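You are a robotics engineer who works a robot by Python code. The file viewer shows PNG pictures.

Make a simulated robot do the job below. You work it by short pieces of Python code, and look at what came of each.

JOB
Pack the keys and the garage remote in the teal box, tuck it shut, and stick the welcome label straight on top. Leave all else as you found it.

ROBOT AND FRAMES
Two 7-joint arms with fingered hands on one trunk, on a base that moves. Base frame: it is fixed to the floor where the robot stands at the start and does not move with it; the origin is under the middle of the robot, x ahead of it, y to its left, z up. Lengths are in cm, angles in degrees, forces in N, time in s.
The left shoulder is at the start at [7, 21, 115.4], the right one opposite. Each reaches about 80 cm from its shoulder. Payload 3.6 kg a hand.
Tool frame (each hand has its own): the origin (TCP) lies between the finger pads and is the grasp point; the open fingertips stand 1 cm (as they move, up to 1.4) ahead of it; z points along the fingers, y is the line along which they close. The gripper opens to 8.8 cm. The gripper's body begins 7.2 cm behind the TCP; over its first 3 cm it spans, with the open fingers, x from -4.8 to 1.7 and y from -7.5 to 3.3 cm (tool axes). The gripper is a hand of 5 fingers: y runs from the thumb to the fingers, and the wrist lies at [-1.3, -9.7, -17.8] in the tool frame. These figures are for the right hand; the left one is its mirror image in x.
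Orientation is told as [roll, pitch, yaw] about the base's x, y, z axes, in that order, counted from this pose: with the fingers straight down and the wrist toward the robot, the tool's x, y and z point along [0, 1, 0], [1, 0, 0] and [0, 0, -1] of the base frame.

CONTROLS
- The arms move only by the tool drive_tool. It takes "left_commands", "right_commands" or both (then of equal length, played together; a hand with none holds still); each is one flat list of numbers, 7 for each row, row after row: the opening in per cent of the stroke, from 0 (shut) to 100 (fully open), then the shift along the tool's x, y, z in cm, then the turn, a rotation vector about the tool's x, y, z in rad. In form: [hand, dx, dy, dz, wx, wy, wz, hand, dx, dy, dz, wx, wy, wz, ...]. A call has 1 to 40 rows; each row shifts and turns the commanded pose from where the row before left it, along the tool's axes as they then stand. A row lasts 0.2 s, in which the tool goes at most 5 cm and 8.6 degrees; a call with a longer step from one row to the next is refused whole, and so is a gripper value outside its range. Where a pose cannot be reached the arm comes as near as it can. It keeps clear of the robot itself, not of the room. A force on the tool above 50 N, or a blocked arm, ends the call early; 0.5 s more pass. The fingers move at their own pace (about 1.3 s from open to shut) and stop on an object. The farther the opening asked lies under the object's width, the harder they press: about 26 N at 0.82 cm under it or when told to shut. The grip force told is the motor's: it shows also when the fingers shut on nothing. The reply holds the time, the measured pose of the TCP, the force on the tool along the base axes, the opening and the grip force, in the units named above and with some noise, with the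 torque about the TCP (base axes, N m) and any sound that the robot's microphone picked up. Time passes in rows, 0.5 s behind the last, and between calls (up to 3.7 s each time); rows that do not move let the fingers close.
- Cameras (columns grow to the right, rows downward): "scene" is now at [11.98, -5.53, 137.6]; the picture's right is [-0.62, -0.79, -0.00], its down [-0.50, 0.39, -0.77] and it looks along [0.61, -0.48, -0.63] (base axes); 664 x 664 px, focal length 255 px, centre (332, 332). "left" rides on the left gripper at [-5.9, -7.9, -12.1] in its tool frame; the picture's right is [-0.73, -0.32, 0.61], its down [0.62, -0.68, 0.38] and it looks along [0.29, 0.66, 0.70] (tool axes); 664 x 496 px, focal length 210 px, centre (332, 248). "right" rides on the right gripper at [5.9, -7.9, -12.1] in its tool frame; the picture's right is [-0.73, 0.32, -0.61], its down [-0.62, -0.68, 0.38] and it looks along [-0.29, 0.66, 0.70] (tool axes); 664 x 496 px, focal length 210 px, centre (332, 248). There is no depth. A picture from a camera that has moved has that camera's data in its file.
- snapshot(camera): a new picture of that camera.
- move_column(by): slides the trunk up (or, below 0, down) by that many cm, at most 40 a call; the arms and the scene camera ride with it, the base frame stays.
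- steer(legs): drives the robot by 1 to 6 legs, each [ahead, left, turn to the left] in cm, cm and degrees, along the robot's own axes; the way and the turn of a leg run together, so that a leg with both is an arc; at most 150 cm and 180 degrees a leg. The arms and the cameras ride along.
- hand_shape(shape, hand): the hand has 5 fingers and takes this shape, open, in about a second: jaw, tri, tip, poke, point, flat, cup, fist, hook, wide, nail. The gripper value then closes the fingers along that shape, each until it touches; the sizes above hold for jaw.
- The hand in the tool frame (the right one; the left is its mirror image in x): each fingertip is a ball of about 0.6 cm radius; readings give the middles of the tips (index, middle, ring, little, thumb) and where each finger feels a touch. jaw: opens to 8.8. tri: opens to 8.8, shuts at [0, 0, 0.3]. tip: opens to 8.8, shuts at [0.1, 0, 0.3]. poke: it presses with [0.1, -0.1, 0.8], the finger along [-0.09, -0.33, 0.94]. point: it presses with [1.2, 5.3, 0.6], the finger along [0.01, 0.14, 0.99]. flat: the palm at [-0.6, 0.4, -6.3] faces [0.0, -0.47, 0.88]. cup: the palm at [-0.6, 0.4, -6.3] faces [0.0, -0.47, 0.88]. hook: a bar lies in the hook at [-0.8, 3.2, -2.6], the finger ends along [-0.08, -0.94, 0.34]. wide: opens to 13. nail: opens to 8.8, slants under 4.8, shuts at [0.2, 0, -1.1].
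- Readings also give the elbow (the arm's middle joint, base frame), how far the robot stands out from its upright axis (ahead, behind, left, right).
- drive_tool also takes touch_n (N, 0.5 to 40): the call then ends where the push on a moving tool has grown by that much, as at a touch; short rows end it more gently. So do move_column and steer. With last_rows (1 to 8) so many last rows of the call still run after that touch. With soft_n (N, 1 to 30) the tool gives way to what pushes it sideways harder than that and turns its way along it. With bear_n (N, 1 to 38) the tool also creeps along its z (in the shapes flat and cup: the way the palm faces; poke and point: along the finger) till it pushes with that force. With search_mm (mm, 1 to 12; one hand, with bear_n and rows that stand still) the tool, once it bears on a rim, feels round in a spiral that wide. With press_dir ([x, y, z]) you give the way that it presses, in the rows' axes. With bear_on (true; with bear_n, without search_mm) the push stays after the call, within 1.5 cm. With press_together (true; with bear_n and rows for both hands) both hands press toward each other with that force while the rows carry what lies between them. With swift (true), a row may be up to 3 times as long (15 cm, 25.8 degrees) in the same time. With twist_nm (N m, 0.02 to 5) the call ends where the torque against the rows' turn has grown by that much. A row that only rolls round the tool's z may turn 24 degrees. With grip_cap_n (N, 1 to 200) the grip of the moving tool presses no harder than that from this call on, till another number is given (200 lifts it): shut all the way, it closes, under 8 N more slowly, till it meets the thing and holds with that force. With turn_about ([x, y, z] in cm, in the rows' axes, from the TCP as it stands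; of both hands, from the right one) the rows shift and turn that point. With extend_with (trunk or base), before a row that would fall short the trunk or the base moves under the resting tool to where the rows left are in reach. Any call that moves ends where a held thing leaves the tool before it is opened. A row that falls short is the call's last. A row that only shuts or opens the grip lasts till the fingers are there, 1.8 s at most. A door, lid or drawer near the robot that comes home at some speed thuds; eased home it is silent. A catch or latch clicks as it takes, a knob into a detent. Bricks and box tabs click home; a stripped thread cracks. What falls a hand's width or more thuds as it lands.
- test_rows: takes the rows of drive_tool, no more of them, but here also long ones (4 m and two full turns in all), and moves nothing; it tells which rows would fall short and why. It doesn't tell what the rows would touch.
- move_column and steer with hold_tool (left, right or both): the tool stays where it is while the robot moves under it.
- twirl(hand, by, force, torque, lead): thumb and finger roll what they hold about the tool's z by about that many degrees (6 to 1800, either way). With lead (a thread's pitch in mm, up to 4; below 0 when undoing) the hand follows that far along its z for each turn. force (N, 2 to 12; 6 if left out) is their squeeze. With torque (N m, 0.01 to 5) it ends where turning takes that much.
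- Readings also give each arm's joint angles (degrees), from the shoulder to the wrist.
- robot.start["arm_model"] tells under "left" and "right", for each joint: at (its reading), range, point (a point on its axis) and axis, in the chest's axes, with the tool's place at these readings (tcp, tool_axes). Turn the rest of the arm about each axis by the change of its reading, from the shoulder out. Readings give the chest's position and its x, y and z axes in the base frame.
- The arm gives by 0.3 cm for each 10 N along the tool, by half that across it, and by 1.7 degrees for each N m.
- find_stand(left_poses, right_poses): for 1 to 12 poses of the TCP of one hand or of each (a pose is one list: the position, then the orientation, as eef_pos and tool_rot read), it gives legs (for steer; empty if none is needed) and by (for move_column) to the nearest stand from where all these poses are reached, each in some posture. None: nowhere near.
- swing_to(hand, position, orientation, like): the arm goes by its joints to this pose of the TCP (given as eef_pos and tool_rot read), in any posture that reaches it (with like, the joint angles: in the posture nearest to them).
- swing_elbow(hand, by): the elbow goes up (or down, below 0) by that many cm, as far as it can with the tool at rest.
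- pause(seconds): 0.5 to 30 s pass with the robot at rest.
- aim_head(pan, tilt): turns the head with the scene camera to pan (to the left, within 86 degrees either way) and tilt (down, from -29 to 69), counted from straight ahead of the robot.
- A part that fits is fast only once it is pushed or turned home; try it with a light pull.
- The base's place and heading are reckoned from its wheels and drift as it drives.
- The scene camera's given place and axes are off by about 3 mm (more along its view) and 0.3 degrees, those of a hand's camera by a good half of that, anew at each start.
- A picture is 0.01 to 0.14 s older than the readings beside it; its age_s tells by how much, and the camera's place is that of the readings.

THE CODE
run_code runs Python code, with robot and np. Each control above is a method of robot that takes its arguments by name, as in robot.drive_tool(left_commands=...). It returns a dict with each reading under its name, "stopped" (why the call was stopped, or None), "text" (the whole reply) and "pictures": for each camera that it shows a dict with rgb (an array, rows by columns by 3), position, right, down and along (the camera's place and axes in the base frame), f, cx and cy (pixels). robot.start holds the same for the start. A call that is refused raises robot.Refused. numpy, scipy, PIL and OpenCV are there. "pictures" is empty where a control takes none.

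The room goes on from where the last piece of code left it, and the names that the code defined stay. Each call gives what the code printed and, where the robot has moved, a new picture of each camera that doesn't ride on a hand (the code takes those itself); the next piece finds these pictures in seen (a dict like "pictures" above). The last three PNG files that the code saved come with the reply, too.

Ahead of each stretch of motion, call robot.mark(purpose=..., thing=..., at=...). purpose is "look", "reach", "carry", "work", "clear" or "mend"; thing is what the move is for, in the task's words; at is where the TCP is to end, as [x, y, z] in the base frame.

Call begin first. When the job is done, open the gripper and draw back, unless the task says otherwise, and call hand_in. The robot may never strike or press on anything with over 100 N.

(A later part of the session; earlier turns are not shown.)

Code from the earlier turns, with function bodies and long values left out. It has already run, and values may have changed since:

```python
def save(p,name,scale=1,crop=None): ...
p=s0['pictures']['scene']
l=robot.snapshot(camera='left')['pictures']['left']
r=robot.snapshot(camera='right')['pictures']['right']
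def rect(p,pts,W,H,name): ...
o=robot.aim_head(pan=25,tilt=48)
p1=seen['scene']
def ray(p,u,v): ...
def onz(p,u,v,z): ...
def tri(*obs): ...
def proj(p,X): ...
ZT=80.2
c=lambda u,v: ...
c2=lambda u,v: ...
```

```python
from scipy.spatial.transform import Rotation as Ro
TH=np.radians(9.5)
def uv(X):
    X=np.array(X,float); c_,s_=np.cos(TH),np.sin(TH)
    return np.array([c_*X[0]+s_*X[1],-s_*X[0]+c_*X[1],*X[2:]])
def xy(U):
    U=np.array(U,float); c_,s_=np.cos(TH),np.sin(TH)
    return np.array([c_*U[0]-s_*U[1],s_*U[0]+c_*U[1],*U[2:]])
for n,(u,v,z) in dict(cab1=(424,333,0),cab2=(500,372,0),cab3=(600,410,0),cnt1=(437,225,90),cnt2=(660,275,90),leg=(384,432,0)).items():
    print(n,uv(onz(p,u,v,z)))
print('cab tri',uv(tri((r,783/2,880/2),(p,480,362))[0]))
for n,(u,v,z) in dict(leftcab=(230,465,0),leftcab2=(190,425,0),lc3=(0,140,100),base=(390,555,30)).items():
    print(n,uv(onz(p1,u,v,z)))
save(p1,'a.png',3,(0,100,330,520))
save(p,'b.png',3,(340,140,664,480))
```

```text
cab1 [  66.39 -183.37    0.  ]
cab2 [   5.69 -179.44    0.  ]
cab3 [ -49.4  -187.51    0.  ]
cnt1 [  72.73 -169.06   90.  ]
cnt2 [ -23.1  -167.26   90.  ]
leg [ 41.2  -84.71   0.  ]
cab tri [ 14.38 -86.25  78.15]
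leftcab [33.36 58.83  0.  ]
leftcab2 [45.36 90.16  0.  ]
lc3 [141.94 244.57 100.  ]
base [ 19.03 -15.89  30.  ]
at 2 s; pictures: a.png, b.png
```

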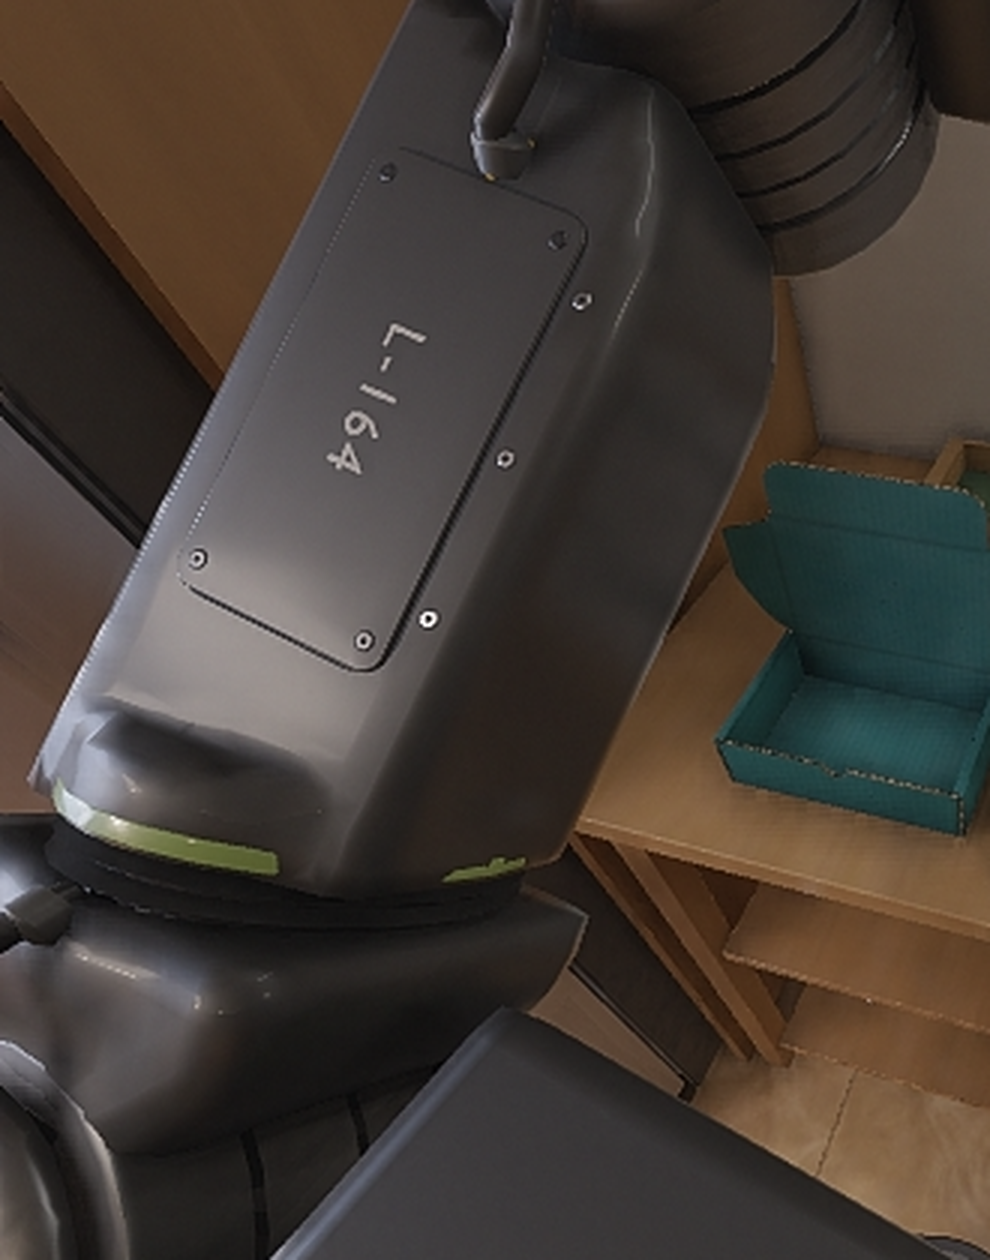

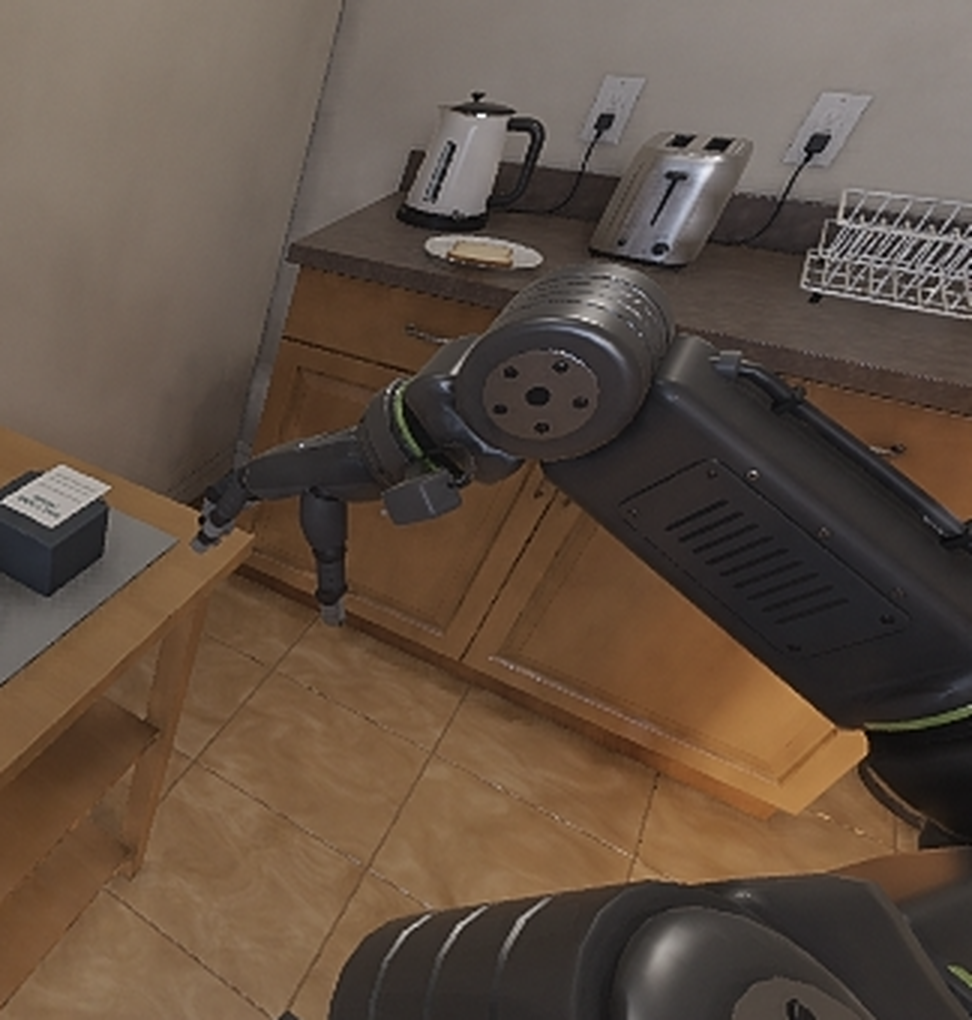

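```python
from scipy.optimize import least_squares
R0=np.array([[0,1,0],[1,0,0],[0,0,-1.]])
def rpy2R(rpy): return Ro.from_euler('xyz',rpy,degrees=True).as_matrix()@R0
def R2rpy(R): return Ro.from_matrix(R@R0.T).as_euler('xyz',degrees=True)
AM=robot.start['arm_model']
ST=dict(robot.start)
def upd(o):
    for k,v in o.items():
        if k not in('pictures',): ST[k]=v
    return o
upd(o)
def fk_chest(h,q,full=False):
    m=AM[h]; R=np.eye(3); t=np.zeros(3); pts=[]
    for i in range(7):
        a=np.array(m['axis'][i]);a=a/np.linalg.norm(a); P=np.array(m['point'][i])
        pts.append(R@P+t)
        Ri=Ro.from_rotvec(a*np.radians(q[i]-m['at'][i])).as_matrix()
        t=R@(P-Ri@P)+t; R=R@Ri
    X=R@np.array(m['tcp'])+t; Rt=R@np.array(m['tool_axes']).T
    return (X,Rt,np.array(pts)) if full else (X,Rt)
def chest():
    return np.array(ST['chest position'],float),np.array(ST['chest axes'],float).T
def fk(h,q,ch=None):
    cp,cR=ch or chest(); X,R,pts=fk_chest(h,q,True)
    return cp+cR@X,cR@R,cp+pts@cR.T
print(fk('left',ST['left_joint angles'])[0],ST['left_eef_pos'])
tgt=xy([2,-60]); print(tgt)
robot.mark(purpose='reach',thing='garage remote and keys',at=[63.5,-43.6,82])
o=upd(robot.steer(legs=[[tgt[0]+5.0,tgt[1]+0.9,9.8]])) if False else None
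```

```text
[ 52.41  -8.51 118.67] [52.56, -8.78, 118.57]
[ 11.88 -58.85]
at 2 s; pictures: none, as the robot has not moved
```

```python
def leg_to(X,Y,hd):
    x0,y0,h0=ST['robot x, y, heading']; th=np.radians(hd-h0); h=np.radians(h0)
    d=np.array([[np.cos(h),np.sin(h)],[-np.sin(h),np.cos(h)]])@np.array([X-x0,Y-y0])
    if abs(th)>1e-3:
        V=np.array([[np.sin(th),-(1-np.cos(th))],[1-np.cos(th),np.sin(th)]])/th; d=np.linalg.solve(V,d)
    return [float(d[0]),float(d[1]),float(hd-h0)]
def brief(o,hands=('left','right')):
    print('stopped:',o['stopped'],'| clock',o['clock'],'| base',o['robot x, y, heading'],'chest',o['chest position'])
    for h in hands:
        print(h,'uv',uv(o[h+'_eef_pos']),'rot',o[h+'_tool_rot'],'F',o[h+'_ft_force'],'T',o[h+'_wrist_torque'],'gap',o[h+'_finger_gap'],'gf',o[h+'_finger_force'],'q',o[h+'_joint angles'],'elb',uv(o[h+'_elbow']))
    known=('clock','left_eef_pos','left_tool_rot','left_ft_force','left_wrist_torque','left_finger_gap','left_finger_force','left_shape','left_fingertips','left_joint angles','left_elbow','trunk travel','robot x','stands out','chest','head pan')
    for ln in o['text'].split('\n'):
        if not any(ln.replace('right_','left_',1).startswith(k) for k in known): print('  >>',ln)
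lg=leg_to(*xy([2,-62]),9.5); print(lg)
o=upd(robot.steer(legs=[lg])); brief(o)
o=upd(robot.aim_head(pan=0,tilt=50))
p2=robot.snapshot(camera='scene')['pictures']['scene']
save(p2,'a.png',5,(200,200,460,420))
```

```text
[7.232734474827241, -61.73279267842665, 9.8]
stopped: None | clock 5.5 | base [12.22, -60.32, 9.5] chest [12.33, -60.69, 115.36]
left uv [ 54.5  -69.96 118.45] rot [0.2, 0.1, 9.8] F [-0.2, -0.2, -0.4] T [0.04, -0.01, -0.02] gap 8.75 gf 0.0 q [127.5, 3.1, -99.5, 78.2, -87.5, 80.8, -105.2] elb [ 33.56 -41.34 133.92]
right uv [  32.82 -106.    105.45] rot [0.2, 0.1, 9.8] F [0.1, -0.3, 0.3] T [0.0, 0.0, 0.03] gap 8.75 gf 0.0 q [-63.9, 59.7, 92.3, 132.5, 89.3, -81.1, 12.3] elb [  -2.47 -110.44  110.08]
at 7 s; pictures: scene, a.png
```

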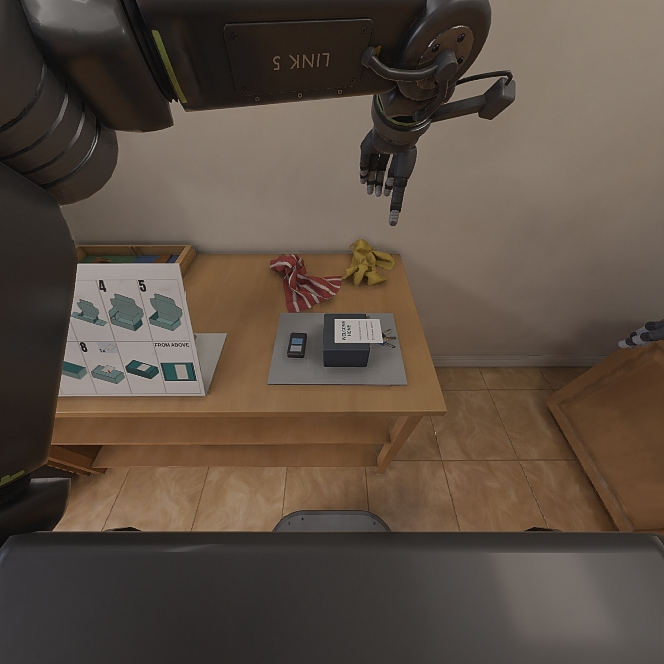

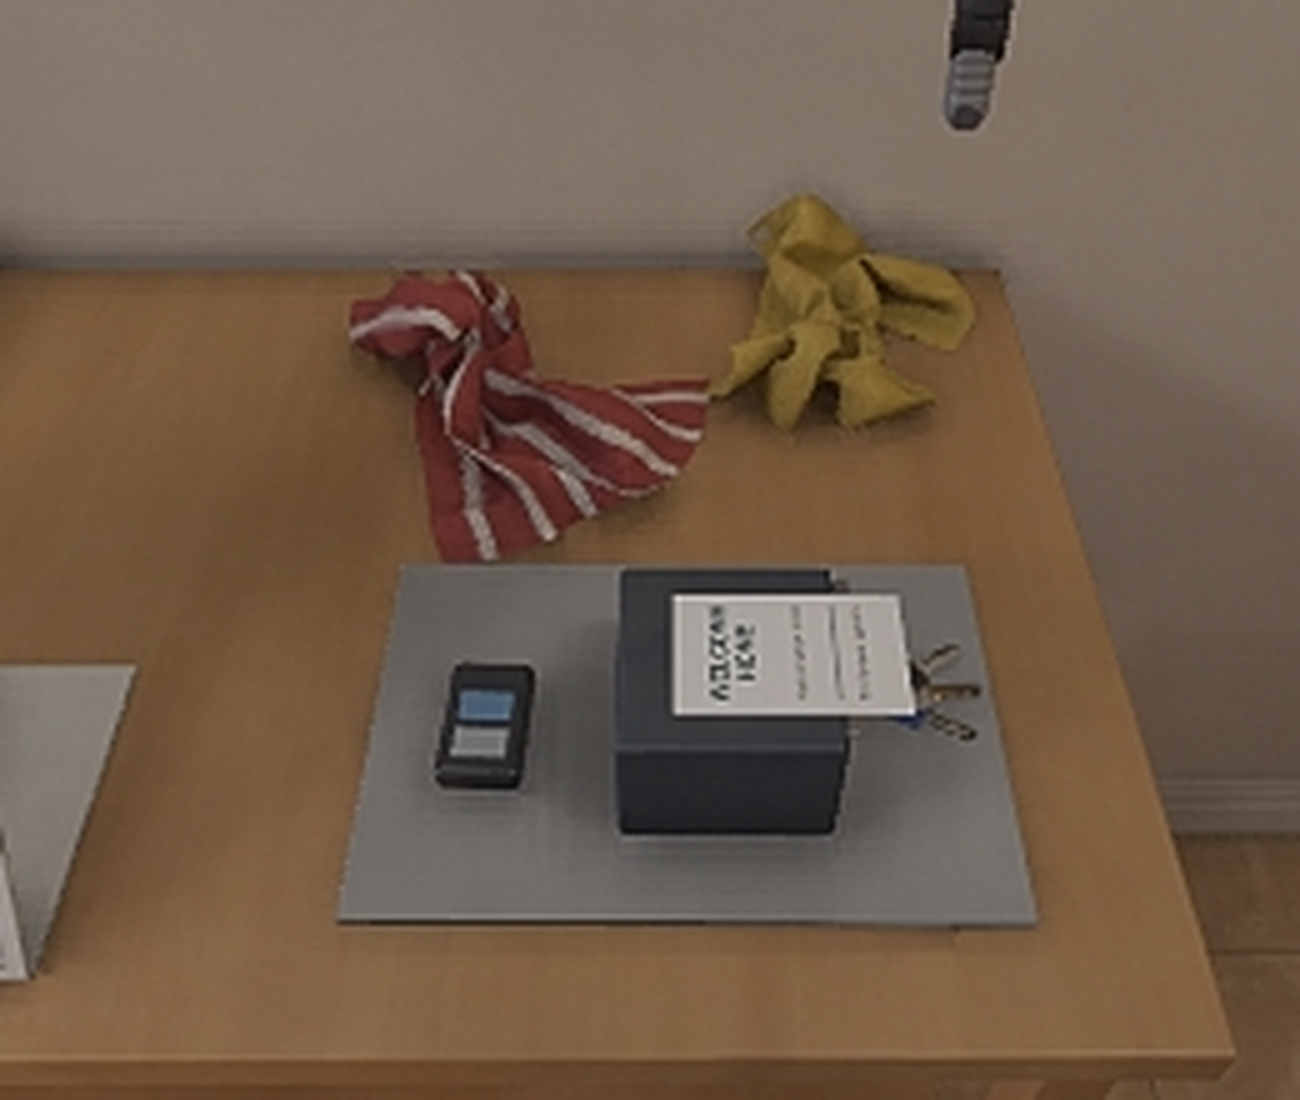

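```python
def snap(c): return robot.snapshot(camera=c)['pictures'][c]
l2=snap('left'); r2=snap('right')
save(l2,'l.png',2); save(r2,'r.png',2)
save(p2,'a.png',12,(310,300,420,390))
```

```text
at 7 s; pictures: l.png, r.png, a.png
```

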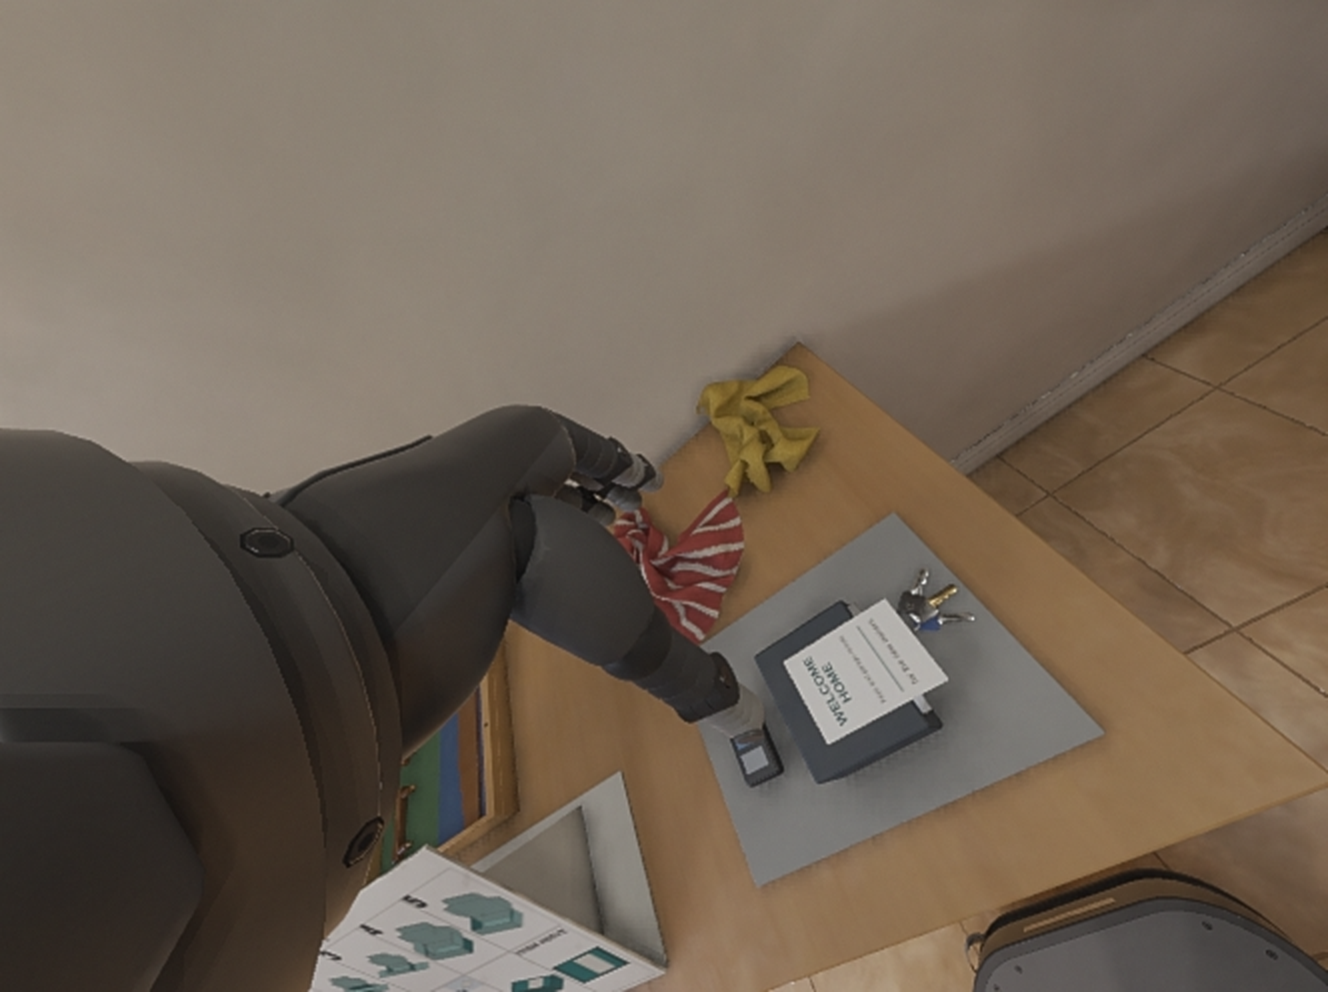

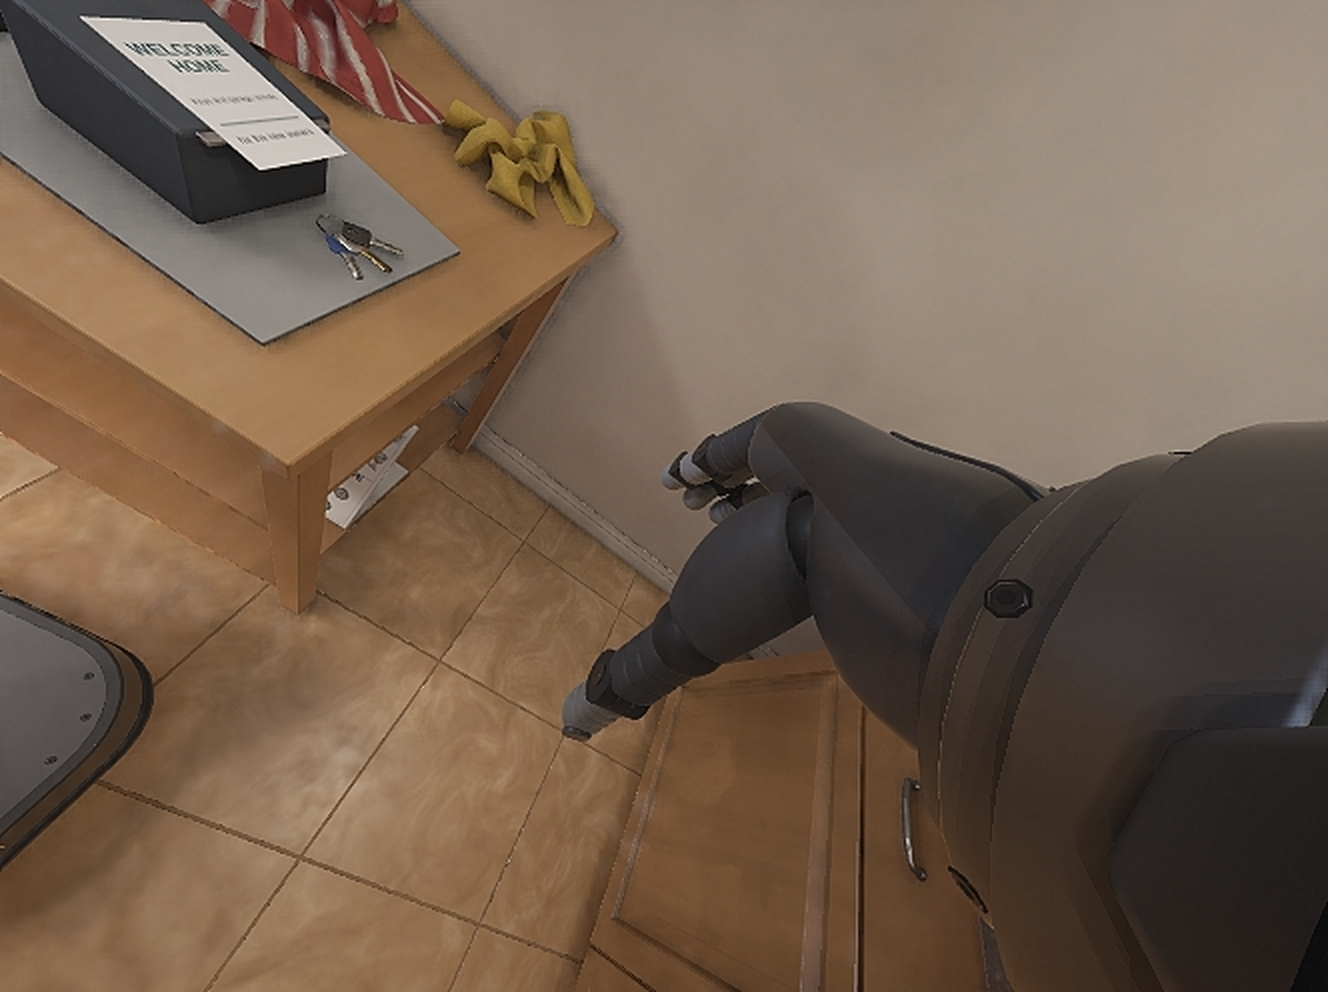

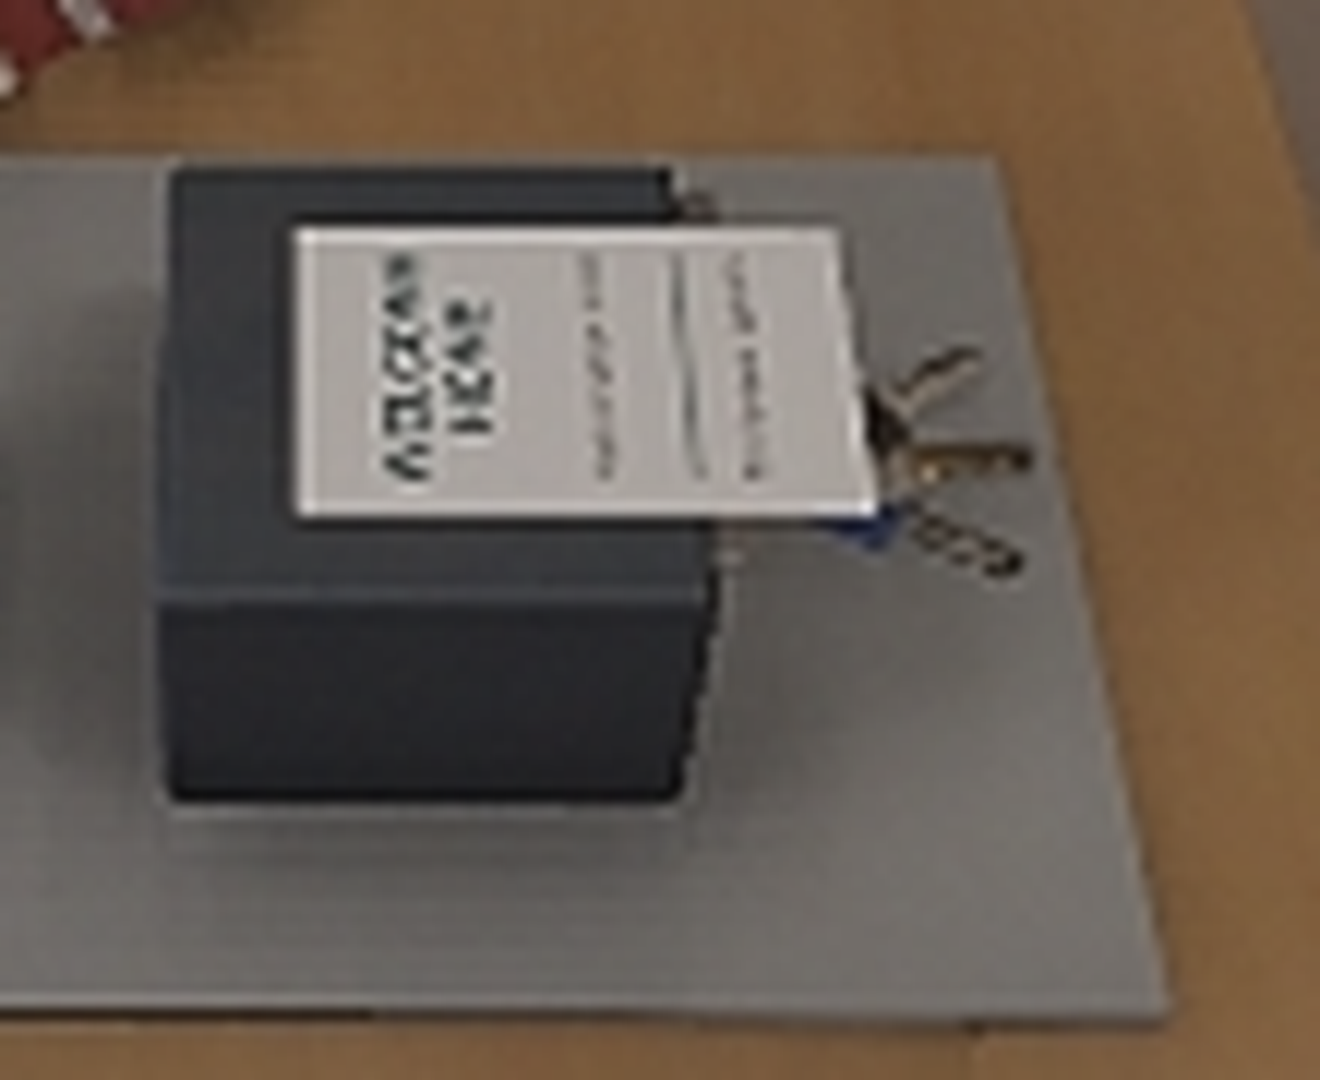

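```python
save(r2,'r.png',7,(30,0,230,160))
save(l2,'l.png',9,(355,270,500,400))
save(p2,'a.png',16,(275,320,325,370))
print(uv(onz(p2,548,402,0)),uv(onz(p2,620,530,0)),uv(tri((p2,548,402),(r2,330,350))[0]))
```

```text
[  77.66 -182.71    0.  ] [  20.54 -182.38    0.  ] [  59.13 -154.3    33.  ]
at 7 s; pictures: r.png, l.png, a.png
```

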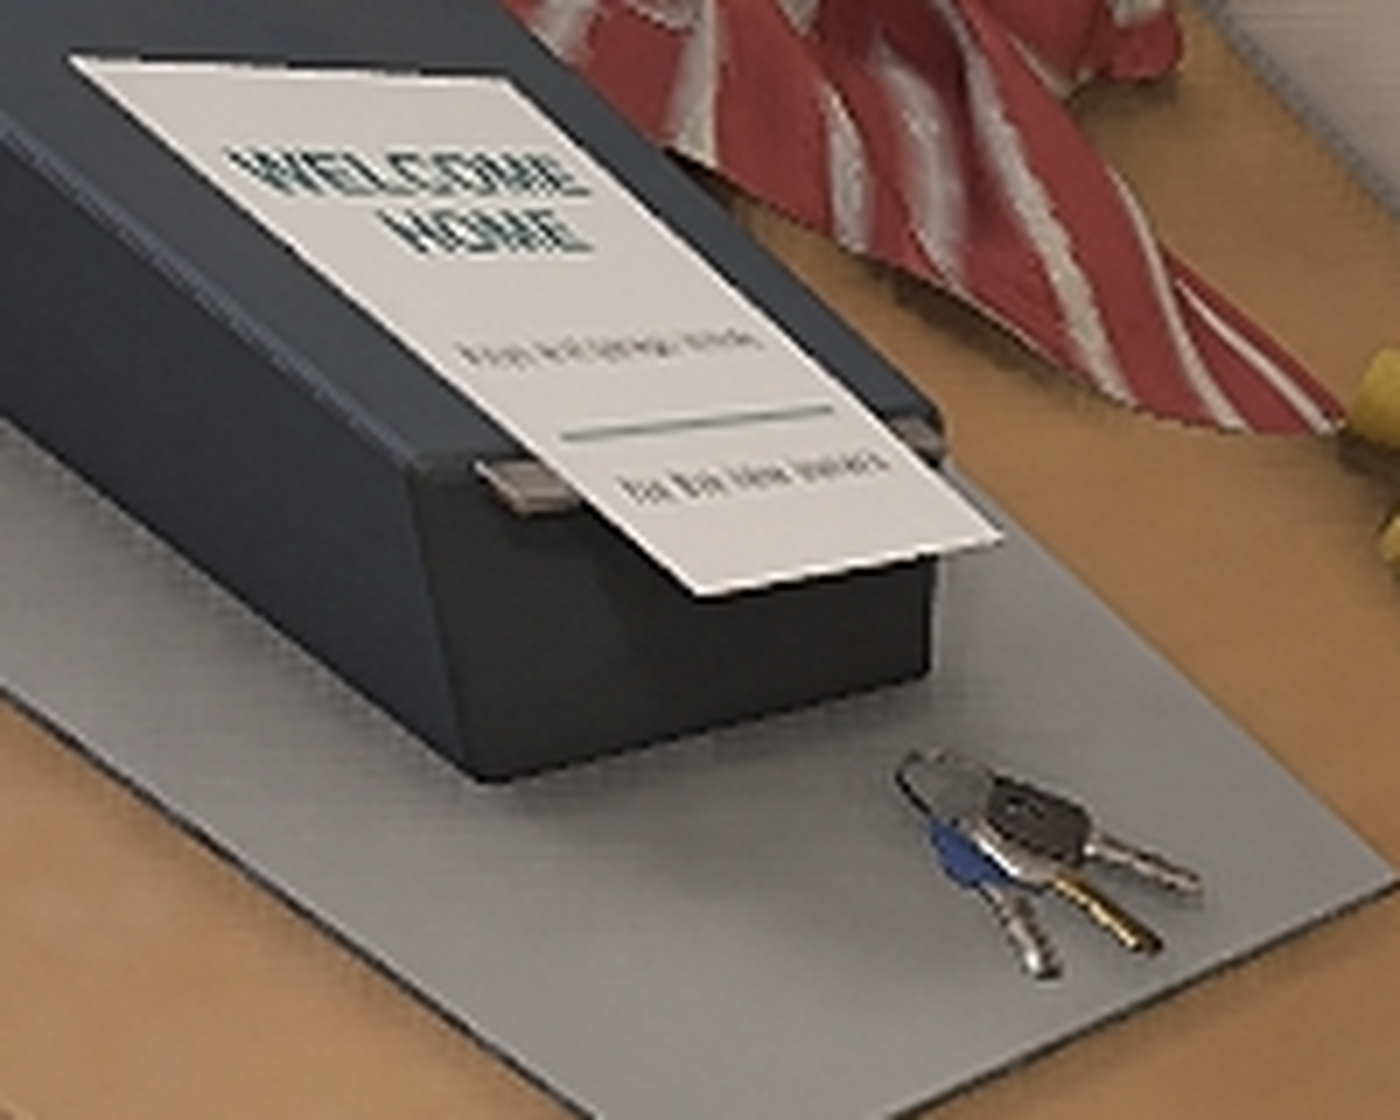

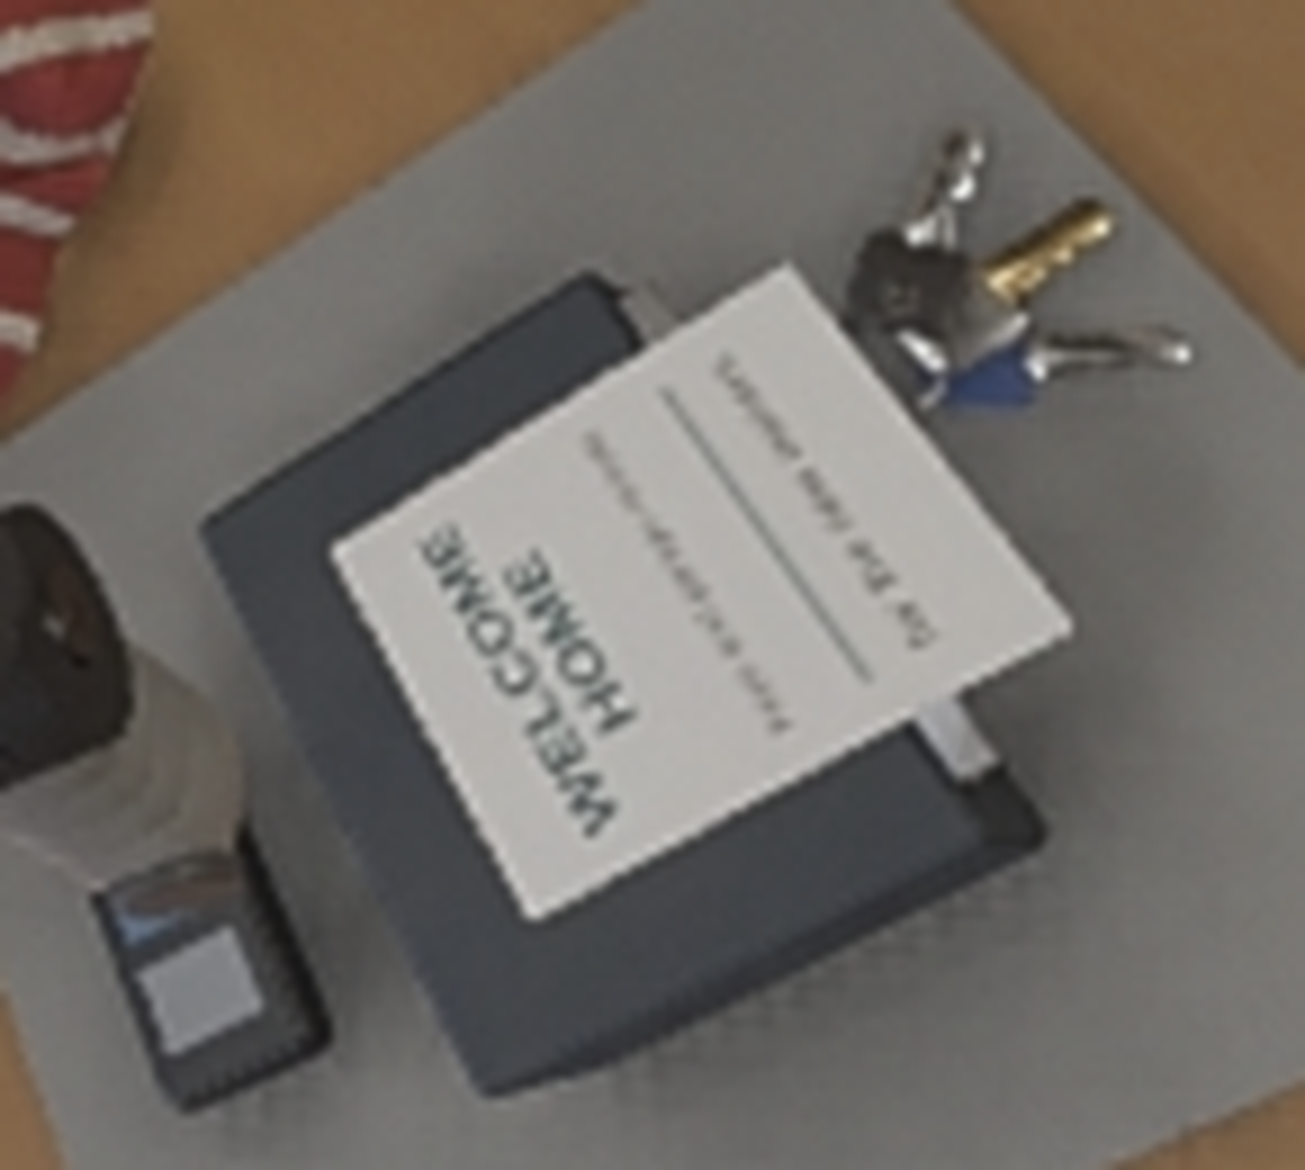

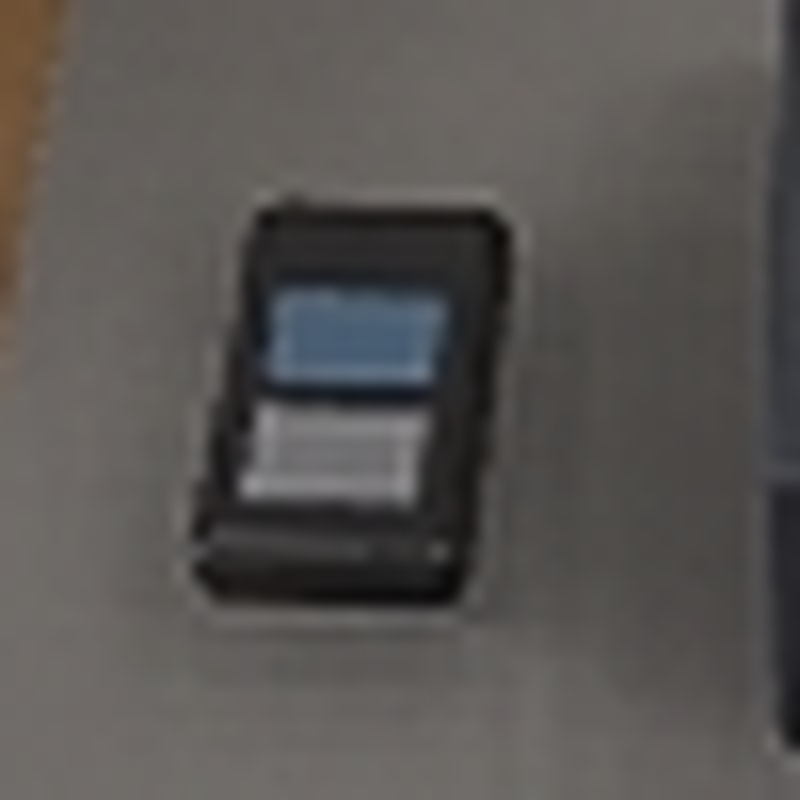

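```python
R_=lambda u,v:(r2,30+u/7,v/7); L_=lambda u,v:(l2,355+u/9,270+v/9); S_=lambda u,v:(p2,310+u/12,300+v/12)
def T(n,*o):
    X,res=tri(*o); print(n,uv(X),res); return uv(X)
T('lab top-near',R_(68,57),L_(533,921),S_(297,517))
T('lab top-far',R_(505,80),L_(330,547),S_(295,228))
T('lab free-near',R_(698,596),L_(1075,628),S_(878,514))
T('lab free-far',R_(1005,541),L_(787,262),S_(838,228))
T('disp top near right',R_(412,468),L_(975,835),S_(712,598))
T('disp top far right',R_(935,405),L_(592,270),S_(672,168))
T('disp bot near right',R_(482,785),L_(1048,838),S_(682,803))
T('bar near',R_(520,510),L_(1000,765),S_(740,555))
T('key blue tip',R_(1048,977),L_(1195,352),S_(1025,570))
T('key gold tip',R_(1158,950),L_(1108,208),S_(1033,457))
T('key black tip',R_(1203,890),L_(968,128),S_(980,353))
T('black head',R_(1035,812),L_(905,285))
T('blue head',R_(965,860),L_(995,380),S_(870,528))
T('mat FR',(r2,264/2,343/2),(l2,1104/2,734/2),S_(1172,1018))
T('mat BR',R_(1398,878),(l2,895/2,513/2),S_(997,157))
T('table FR',(r2,289/2,465/2),(p2,200+1235/5,200+1055/5))
for n,(u,v) in dict(ringL=(897,770),ringT=(940,748),bl_l=(930,830),bl_r=(1010,885),bk1=(995,778),bk2=(1090,812),bk3=(1080,862),bk4=(990,835),dfar=(930,678)).items():
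    print(n,uv(onz(*R_(u,v),80.8)))
Q_=lambda u,v:(p2,275+u/16,320+v/16)
for n,(u,v,z) in dict(bl=(255,205,82),br=(515,208,82),fl=(195,535,82),fr=(472,540,82),flb=(200,605,80.4),frb=(462,607,80.4)).items():
    print(n,uv(onz(*Q_(u,v),z)))
T('grey btn fl',Q_(240,500),L_(167,1055)); T('grey btn fr',Q_(415,503),L_(265,1008))
```

```text
lab top-near [ 51.2  -61.72  88.26] [0.17 0.04 0.13]
lab top-far [ 58.86 -61.67  88.27] [0.2  0.05 0.16]
lab free-near [ 51.29 -73.1   88.16] [0.24 0.05 0.22]
lab free-far [ 58.89 -73.12  88.21] [0.25 0.08 0.23]
disp top near right [ 49.31 -69.63  88.01] [0.31 0.11 0.27]
disp top far right [ 60.74 -69.77  88.23] [0.24 0.11 0.14]
disp bot near right [ 49.2  -69.8   80.95] [0.23 0.1  0.2 ]
bar near [ 50.24 -70.51  87.92] [0.27 0.16 0.4 ]
key blue tip [ 55.33 -78.    80.9 ] [0.19 0.02 0.19]
key gold tip [ 58.44 -78.63  81.11] [0.18 0.04 0.15]
key black tip [ 61.28 -77.71  81.32] [0.25 0.08 0.25]
black head [ 59.15 -74.3   81.19] [0.11 0.11]
blue head [ 56.62 -74.61  80.89] [0.21 0.13 0.16]
mat FR [ 44.51 -79.31  80.53] [0.14 0.13 0.17]
mat BR [ 68.21 -79.28  80.73] [0.26 0.   0.25]
table FR [ 38.16 -87.34  79.94] [0.23 0.23]
ringL [ 57.32 -71.88  80.8 ]
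ringT [ 58.92 -71.64  80.8 ]
bl_l [ 56.46 -73.56  80.8 ]
bl_r [ 56.79 -75.52  80.8 ]
bk1 [ 59.41 -72.79  80.8 ]
bk2 [ 60.82 -74.42  80.8 ]
bk3 [ 59.1  -75.58  80.8 ]
bk4 [ 57.69 -74.15  80.8 ]
dfar [ 60.66 -69.79  80.8 ]
bl [ 59.63 -49.73  82.  ]
br [ 59.58 -54.21  82.  ]
fl [ 52.71 -49.52  82.  ]
fr [ 52.63 -54.    82.  ]
flb [ 52.43 -49.42  80.4 ]
frb [ 52.42 -53.72  80.4 ]
grey btn fl [ 52.88 -50.33  82.73] [0.01 0.01]
grey btn fr [ 52.77 -53.17  82.79] [0.03 0.03]
at 7 s; pictures: none, as the robot has not moved
```

```python
def RT(roll=0,pitch=0,yaw=0):
    # orientation given in the table frame
    return Ro.from_euler('z',TH).as_matrix()@rpy2R([roll,pitch,yaw])
def ik(h,X,R,q0,ch=None,w=0.02,margin=3):
    cp,cR=ch or chest(); Xc=cR.T@(np.array(X)-cp); Rc=cR.T@R
    rg=np.array(AM[h]['range']); lo=rg[:,0]+margin; hi=rg[:,1]-margin
    q0=np.array(q0,float)
    def f(q):
        x,r_=fk_chest(h,q)
        return np.r_[x-Xc,Ro.from_matrix(r_@Rc.T).as_rotvec()*30,w*0.1*(q-q0)]
    s=least_squares(f,np.clip(q0,lo+.1,hi-.1),bounds=(lo,hi),max_nfev=60)
    e=f(s.x); return s.x,np.linalg.norm(e[:3]),np.degrees(np.linalg.norm(e[3:6])/30)
def iks(h,X,R,n=14,ch=None,seed=0):
    rs=np.random.RandomState(seed); rg=np.array(AM[h]['range']); out=[]
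    for i in range(n):
        q,e,a=ik(h,X,R,rg[:,0]+(0.15+0.7*rs.rand(7))*(rg[:,1]-rg[:,0]),ch)
        if e<0.3 and a<1: out.append(q)
    for q in sorted(out,key=lambda q:q[0]): print('  ',q.round(0),'elbow',uv(fk(h,q,ch)[2][3]).round(0))
    return out
for yaw in (0,-90):
    print('left remote',yaw); iks('left',xy([56,-51.8,81.5]),RT(0,0,yaw))
print('right keys'); iks('right',xy([58.3,-74.8,81.4]),RT(0,0,0))
```

```text
left remote 0
   [ 48.  32. -66. 102.  23. -78.  63.] elbow [ 30. -26.  98.]
   [ 48.  32. -66. 102.  23. -78.  63.] elbow [ 30. -26.  98.]
   [ 48.  32. -66. 102.  23. -78.  63.] elbow [ 30. -26.  98.]
   [ 48.  32. -66. 102.  23. -78.  63.] elbow [ 30. -26.  98.]
   [ 48.  32. -66. 102.  23. -78.  63.] elbow [ 30. -26.  98.]
   [  48.   32.  -66.  102. -157.   78. -117.] elbow [ 30. -26.  98.]
   [  55.   34.  -75.  102. -153.   75. -111.] elbow [ 31. -25. 100.]
   [  69.   35.  -92.  102. -147.   70. -101.] elbow [ 34. -25. 105.]
   [ 69.  35. -93. 102.  33. -69.  80.] elbow [ 34. -25. 106.]
   [ 73.  35. -98. 102.  34. -67.  83.] elbow [ 34. -25. 107.]
left remote -90
   [ 48.  25. -46.  75.  79. -78. -60.] elbow [ 31. -29.  97.]
   [ 48.  25. -46.  75.  79. -78. -60.] elbow [ 31. -29.  97.]
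   [ 48.  25. -46.  75.  79. -78. -60.] elbow [ 31. -29.  97.]
   [ 48.  25. -46.  75.  79. -78. -60.] elbow [ 31. -29.  97.]
   [ 60.  32. -70.  75. -84.  65. 121.] elbow [ 33. -26. 102.]
   [  80.   33. -105.   75.  -56.   48.  113.] elbow [ 36. -26. 110.]
   [  83.   32. -109.   75.  -53.   46.  112.] elbow [ 36. -26. 111.]
right keys
   [ 19. -20.   7.  99. -17. -78. -10.] elbow [ 21. -72.  89.]
   [ 19. -20.   7.  99. -17. -78. -10.] elbow [ 21. -72.  89.]
   [ 36.  29. -45.  99.  19. -78.  45.] elbow [ 27. -95.  94.]
   [ 36.  29. -45.  99.  19. -78.  45.] elbow [ 27. -95.  94.]
   [ 36.  29. -45.  99.  19. -78.  45.] elbow [ 27. -95.  94.]
   [ 36.  29. -45.  99.  19. -78.  45.] elbow [ 27. -95.  94.]
   [ 36.  29. -45.  99.  19. -78.  45.] elbow [ 27. -95.  94.]
   [  41.   33.  -53.   99. -157.   76. -129.] elbow [ 28. -97.  96.]
   [  54.   38.  -72.   99. -150.   70. -117.] elbow [ 31. -99. 101.]
   [  67.   40.  -89.   99. -146.   65. -108.] elbow [  32. -100.  105.]
   [ 69.  40. -92.  99.  35. -63.  74.] elbow [  33. -100.  106.]
   [ 69.  40. -92.  99.  35. -63.  74.] elbow [  33. -100.  106.]
at 7 s; pictures: none, as the robot has not moved
```

```python
cp,cR=chest(); ch=(cp+np.array([0,0,12]),cR)
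qL0=ST['left_joint angles']; qR0=ST['right_joint angles']
for z in (92,81.5):
    q,e,a=ik('left',xy([56,-52.2,z]),RT(0,0,0),[45,28,-55,90,25,-55,55],ch); print('L',z,q.round(0),e,a,uv(fk('left',q,ch)[2][3]))
    if z==92: qLp=q
for (v,z) in ((-81,88),(-75,81.3)):
    q,e,a=ik('right',xy([58.3,v,z]),RT(0,0,0),[40,28,-45,90,20,-55,45],ch); print('R',z,q.round(0),e,a,uv(fk('right',q,ch)[2][3]))
    if z==88: qRp=q
for h,qa,qb in (('left',qL0,qLp),('right',qR0,qRp)):
    for t in np.linspace(0,1,9):
        X,R,pts=fk(h,np.array(qa)*(1-t)+qb*t,ch); print(h,round(t,2),uv(X).round(0),'wrist',uv(pts[5]).round(0),'elbow',uv(pts[3]).round(0))
```

```text
L 92 [ 43.  29. -61. 101.  19. -78.  59.] 0.00028088284315273685 0.0004495611958700367 [ 28.98 -27.45 107.73]
L 81.5 [ 36.  24. -64.  85.  11. -63.  61.] 0.0001517516598954223 0.0004976449279296817 [ 26.8  -29.77 104.5 ]
R 88 [ 32.  37. -47.  94.  23. -64.  45.] 0.0001629052517802539 4.001761912767536e-05 [ 24.63 -99.02 106.67]
R 81.3 [ 31.  26. -51.  82.  12. -59.  49.] 0.00010971155812106704 0.0002804032332190081 [ 25.32 -93.4  103.62]
left 0.0 [ 54. -69. 131.] wrist [ 45. -68. 148.] elbow [ 34. -41. 146.]
left 0.12 [ 51. -78. 127.] wrist [ 47. -67. 144.] elbow [ 36. -40. 141.]
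left 0.25 [ 49. -83. 130.] wrist [ 49. -65. 139.] elbow [ 38. -38. 136.]
left 0.38 [ 52. -83. 134.] wrist [ 50. -63. 134.] elbow [ 39. -36. 131.]
left 0.5 [ 59. -79. 133.] wrist [ 51. -61. 129.] elbow [ 39. -34. 125.]
left 0.62 [ 65. -72. 127.] wrist [ 51. -59. 124.] elbow [ 38. -33. 120.]
left 0.75 [ 68. -65. 116.] wrist [ 50. -56. 119.] elbow [ 36. -31. 115.]
left 0.88 [ 65. -58. 103.] wrist [ 48. -54. 114.] elbow [ 33. -29. 111.]
left 1.0 [ 56. -52.  92.] wrist [ 46. -51. 110.] elbow [ 29. -27. 108.]
right 0.0 [  33. -106.  117.] wrist [  23. -107.  135.] elbow [  -3. -110.  122.]
right 0.12 [  35. -108.  113.] wrist [  25. -110.  130.] elbow [  -2. -109.  118.]
right 0.25 [  37. -108.  107.] wrist [  27. -111.  125.] elbow [   0. -109.  114.]
right 0.38 [  40. -106.  101.] wrist [  31. -109.  119.] elbow [   3. -107.  111.]
right 0.5 [  44. -102.   96.] wrist [  35. -106.  114.] elbow [   6. -106.  108.]
right 0.62 [ 48. -97.  92.] wrist [  39. -101.  110.] elbow [  11. -104.  106.]
right 0.75 [ 52. -91.  90.] wrist [ 43. -95. 108.] elbow [  15. -103.  105.]
right 0.88 [ 55. -86.  88.] wrist [ 47. -88. 107.] elbow [  20. -101.  105.]
right 1.0 [ 58. -81.  88.] wrist [ 49. -82. 106.] elbow [ 25. -99. 107.]
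at 7 s; pictures: none, as the robot has not moved
```

```python
def swing(h,U,R,like):
    return upd(robot.swing_to(hand=h,position=[float(x) for x in xy(U)],orientation=[float(x) for x in R2rpy(R)],like=[float(x) for x in like]))
robot.mark(purpose='reach',thing='garage remote',at=xy([56,-52.2,81.5]).tolist())
o=upd(robot.move_column(by=12))
qLp,_,_=ik('left',xy([56,-52.3,88.5]),RT(),[45,28,-62,90,22,-65,60])
o=swing('left',[56,-52.3,88.5],RT(),qLp); brief(o,['left'])
robot.mark(purpose='reach',thing='keys',at=xy([58.3,-74.8,81.4]).tolist())
o=upd(robot.hand_shape(shape='tri',hand='right'))
qRp,_,_=ik('right',xy([58.3,-82,86.5]),RT(),[35,33,-52,90,20,-62,48])
o=swing('right',[58.3,-82,86.5],RT(),qRp); brief(o)
print(o['right_fingertips'])
l3=snap('left'); r3=snap('right'); save(l3,'l.png',2); save(r3,'r.png',2)
```

```text
stopped: None | clock 12.8 | base [12.21, -60.27, 9.5] chest [12.21, -60.24, 127.33]
left uv [ 55.97 -52.34  88.56] rot [0.0, 0.0, 9.5] F [-1.0, -0.8, 0.0] T [-0.01, -0.02, 0.02] gap 8.78 gf 0.1 q [44.6, 29.9, -68.4, 96.6, 18.7, -71.8, 64.2] elb [ 29.04 -27.01 108.08]
stopped: None | clock 17.9 | base [12.21, -60.27, 9.5] chest [12.32, -60.13, 127.36]
left uv [ 55.99 -52.3   88.55] rot [0.0, 0.0, 9.5] F [0.0, 0.3, 0.4] T [-0.02, 0.0, 0.02] gap 8.78 gf 0.1 q [44.5, 29.9, -68.4, 96.8, 18.6, -71.8, 64.4] elb [ 28.82 -26.81 108.32]
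right uv [ 58.31 -81.88  86.57] rot [0.0, 0.1, 9.4] F [0.5, -0.4, 0.2] T [-0.01, 0.0, -0.02] gap 8.62 gf 0.1 q [31.8, 38.2, -48.3, 92.5, 22.8, -61.0, 44.9] elb [ 24.07 -99.75 106.86]
[[0.7, 4.95, 0.13], [-0.68, 4.98, 0.22], [-2.09, -0.6, -4.62], [-3.09, -0.69, -5.08], [0.02, -5.02, 0.09]]
at 18 s; pictures: scene, l.png, r.png
```

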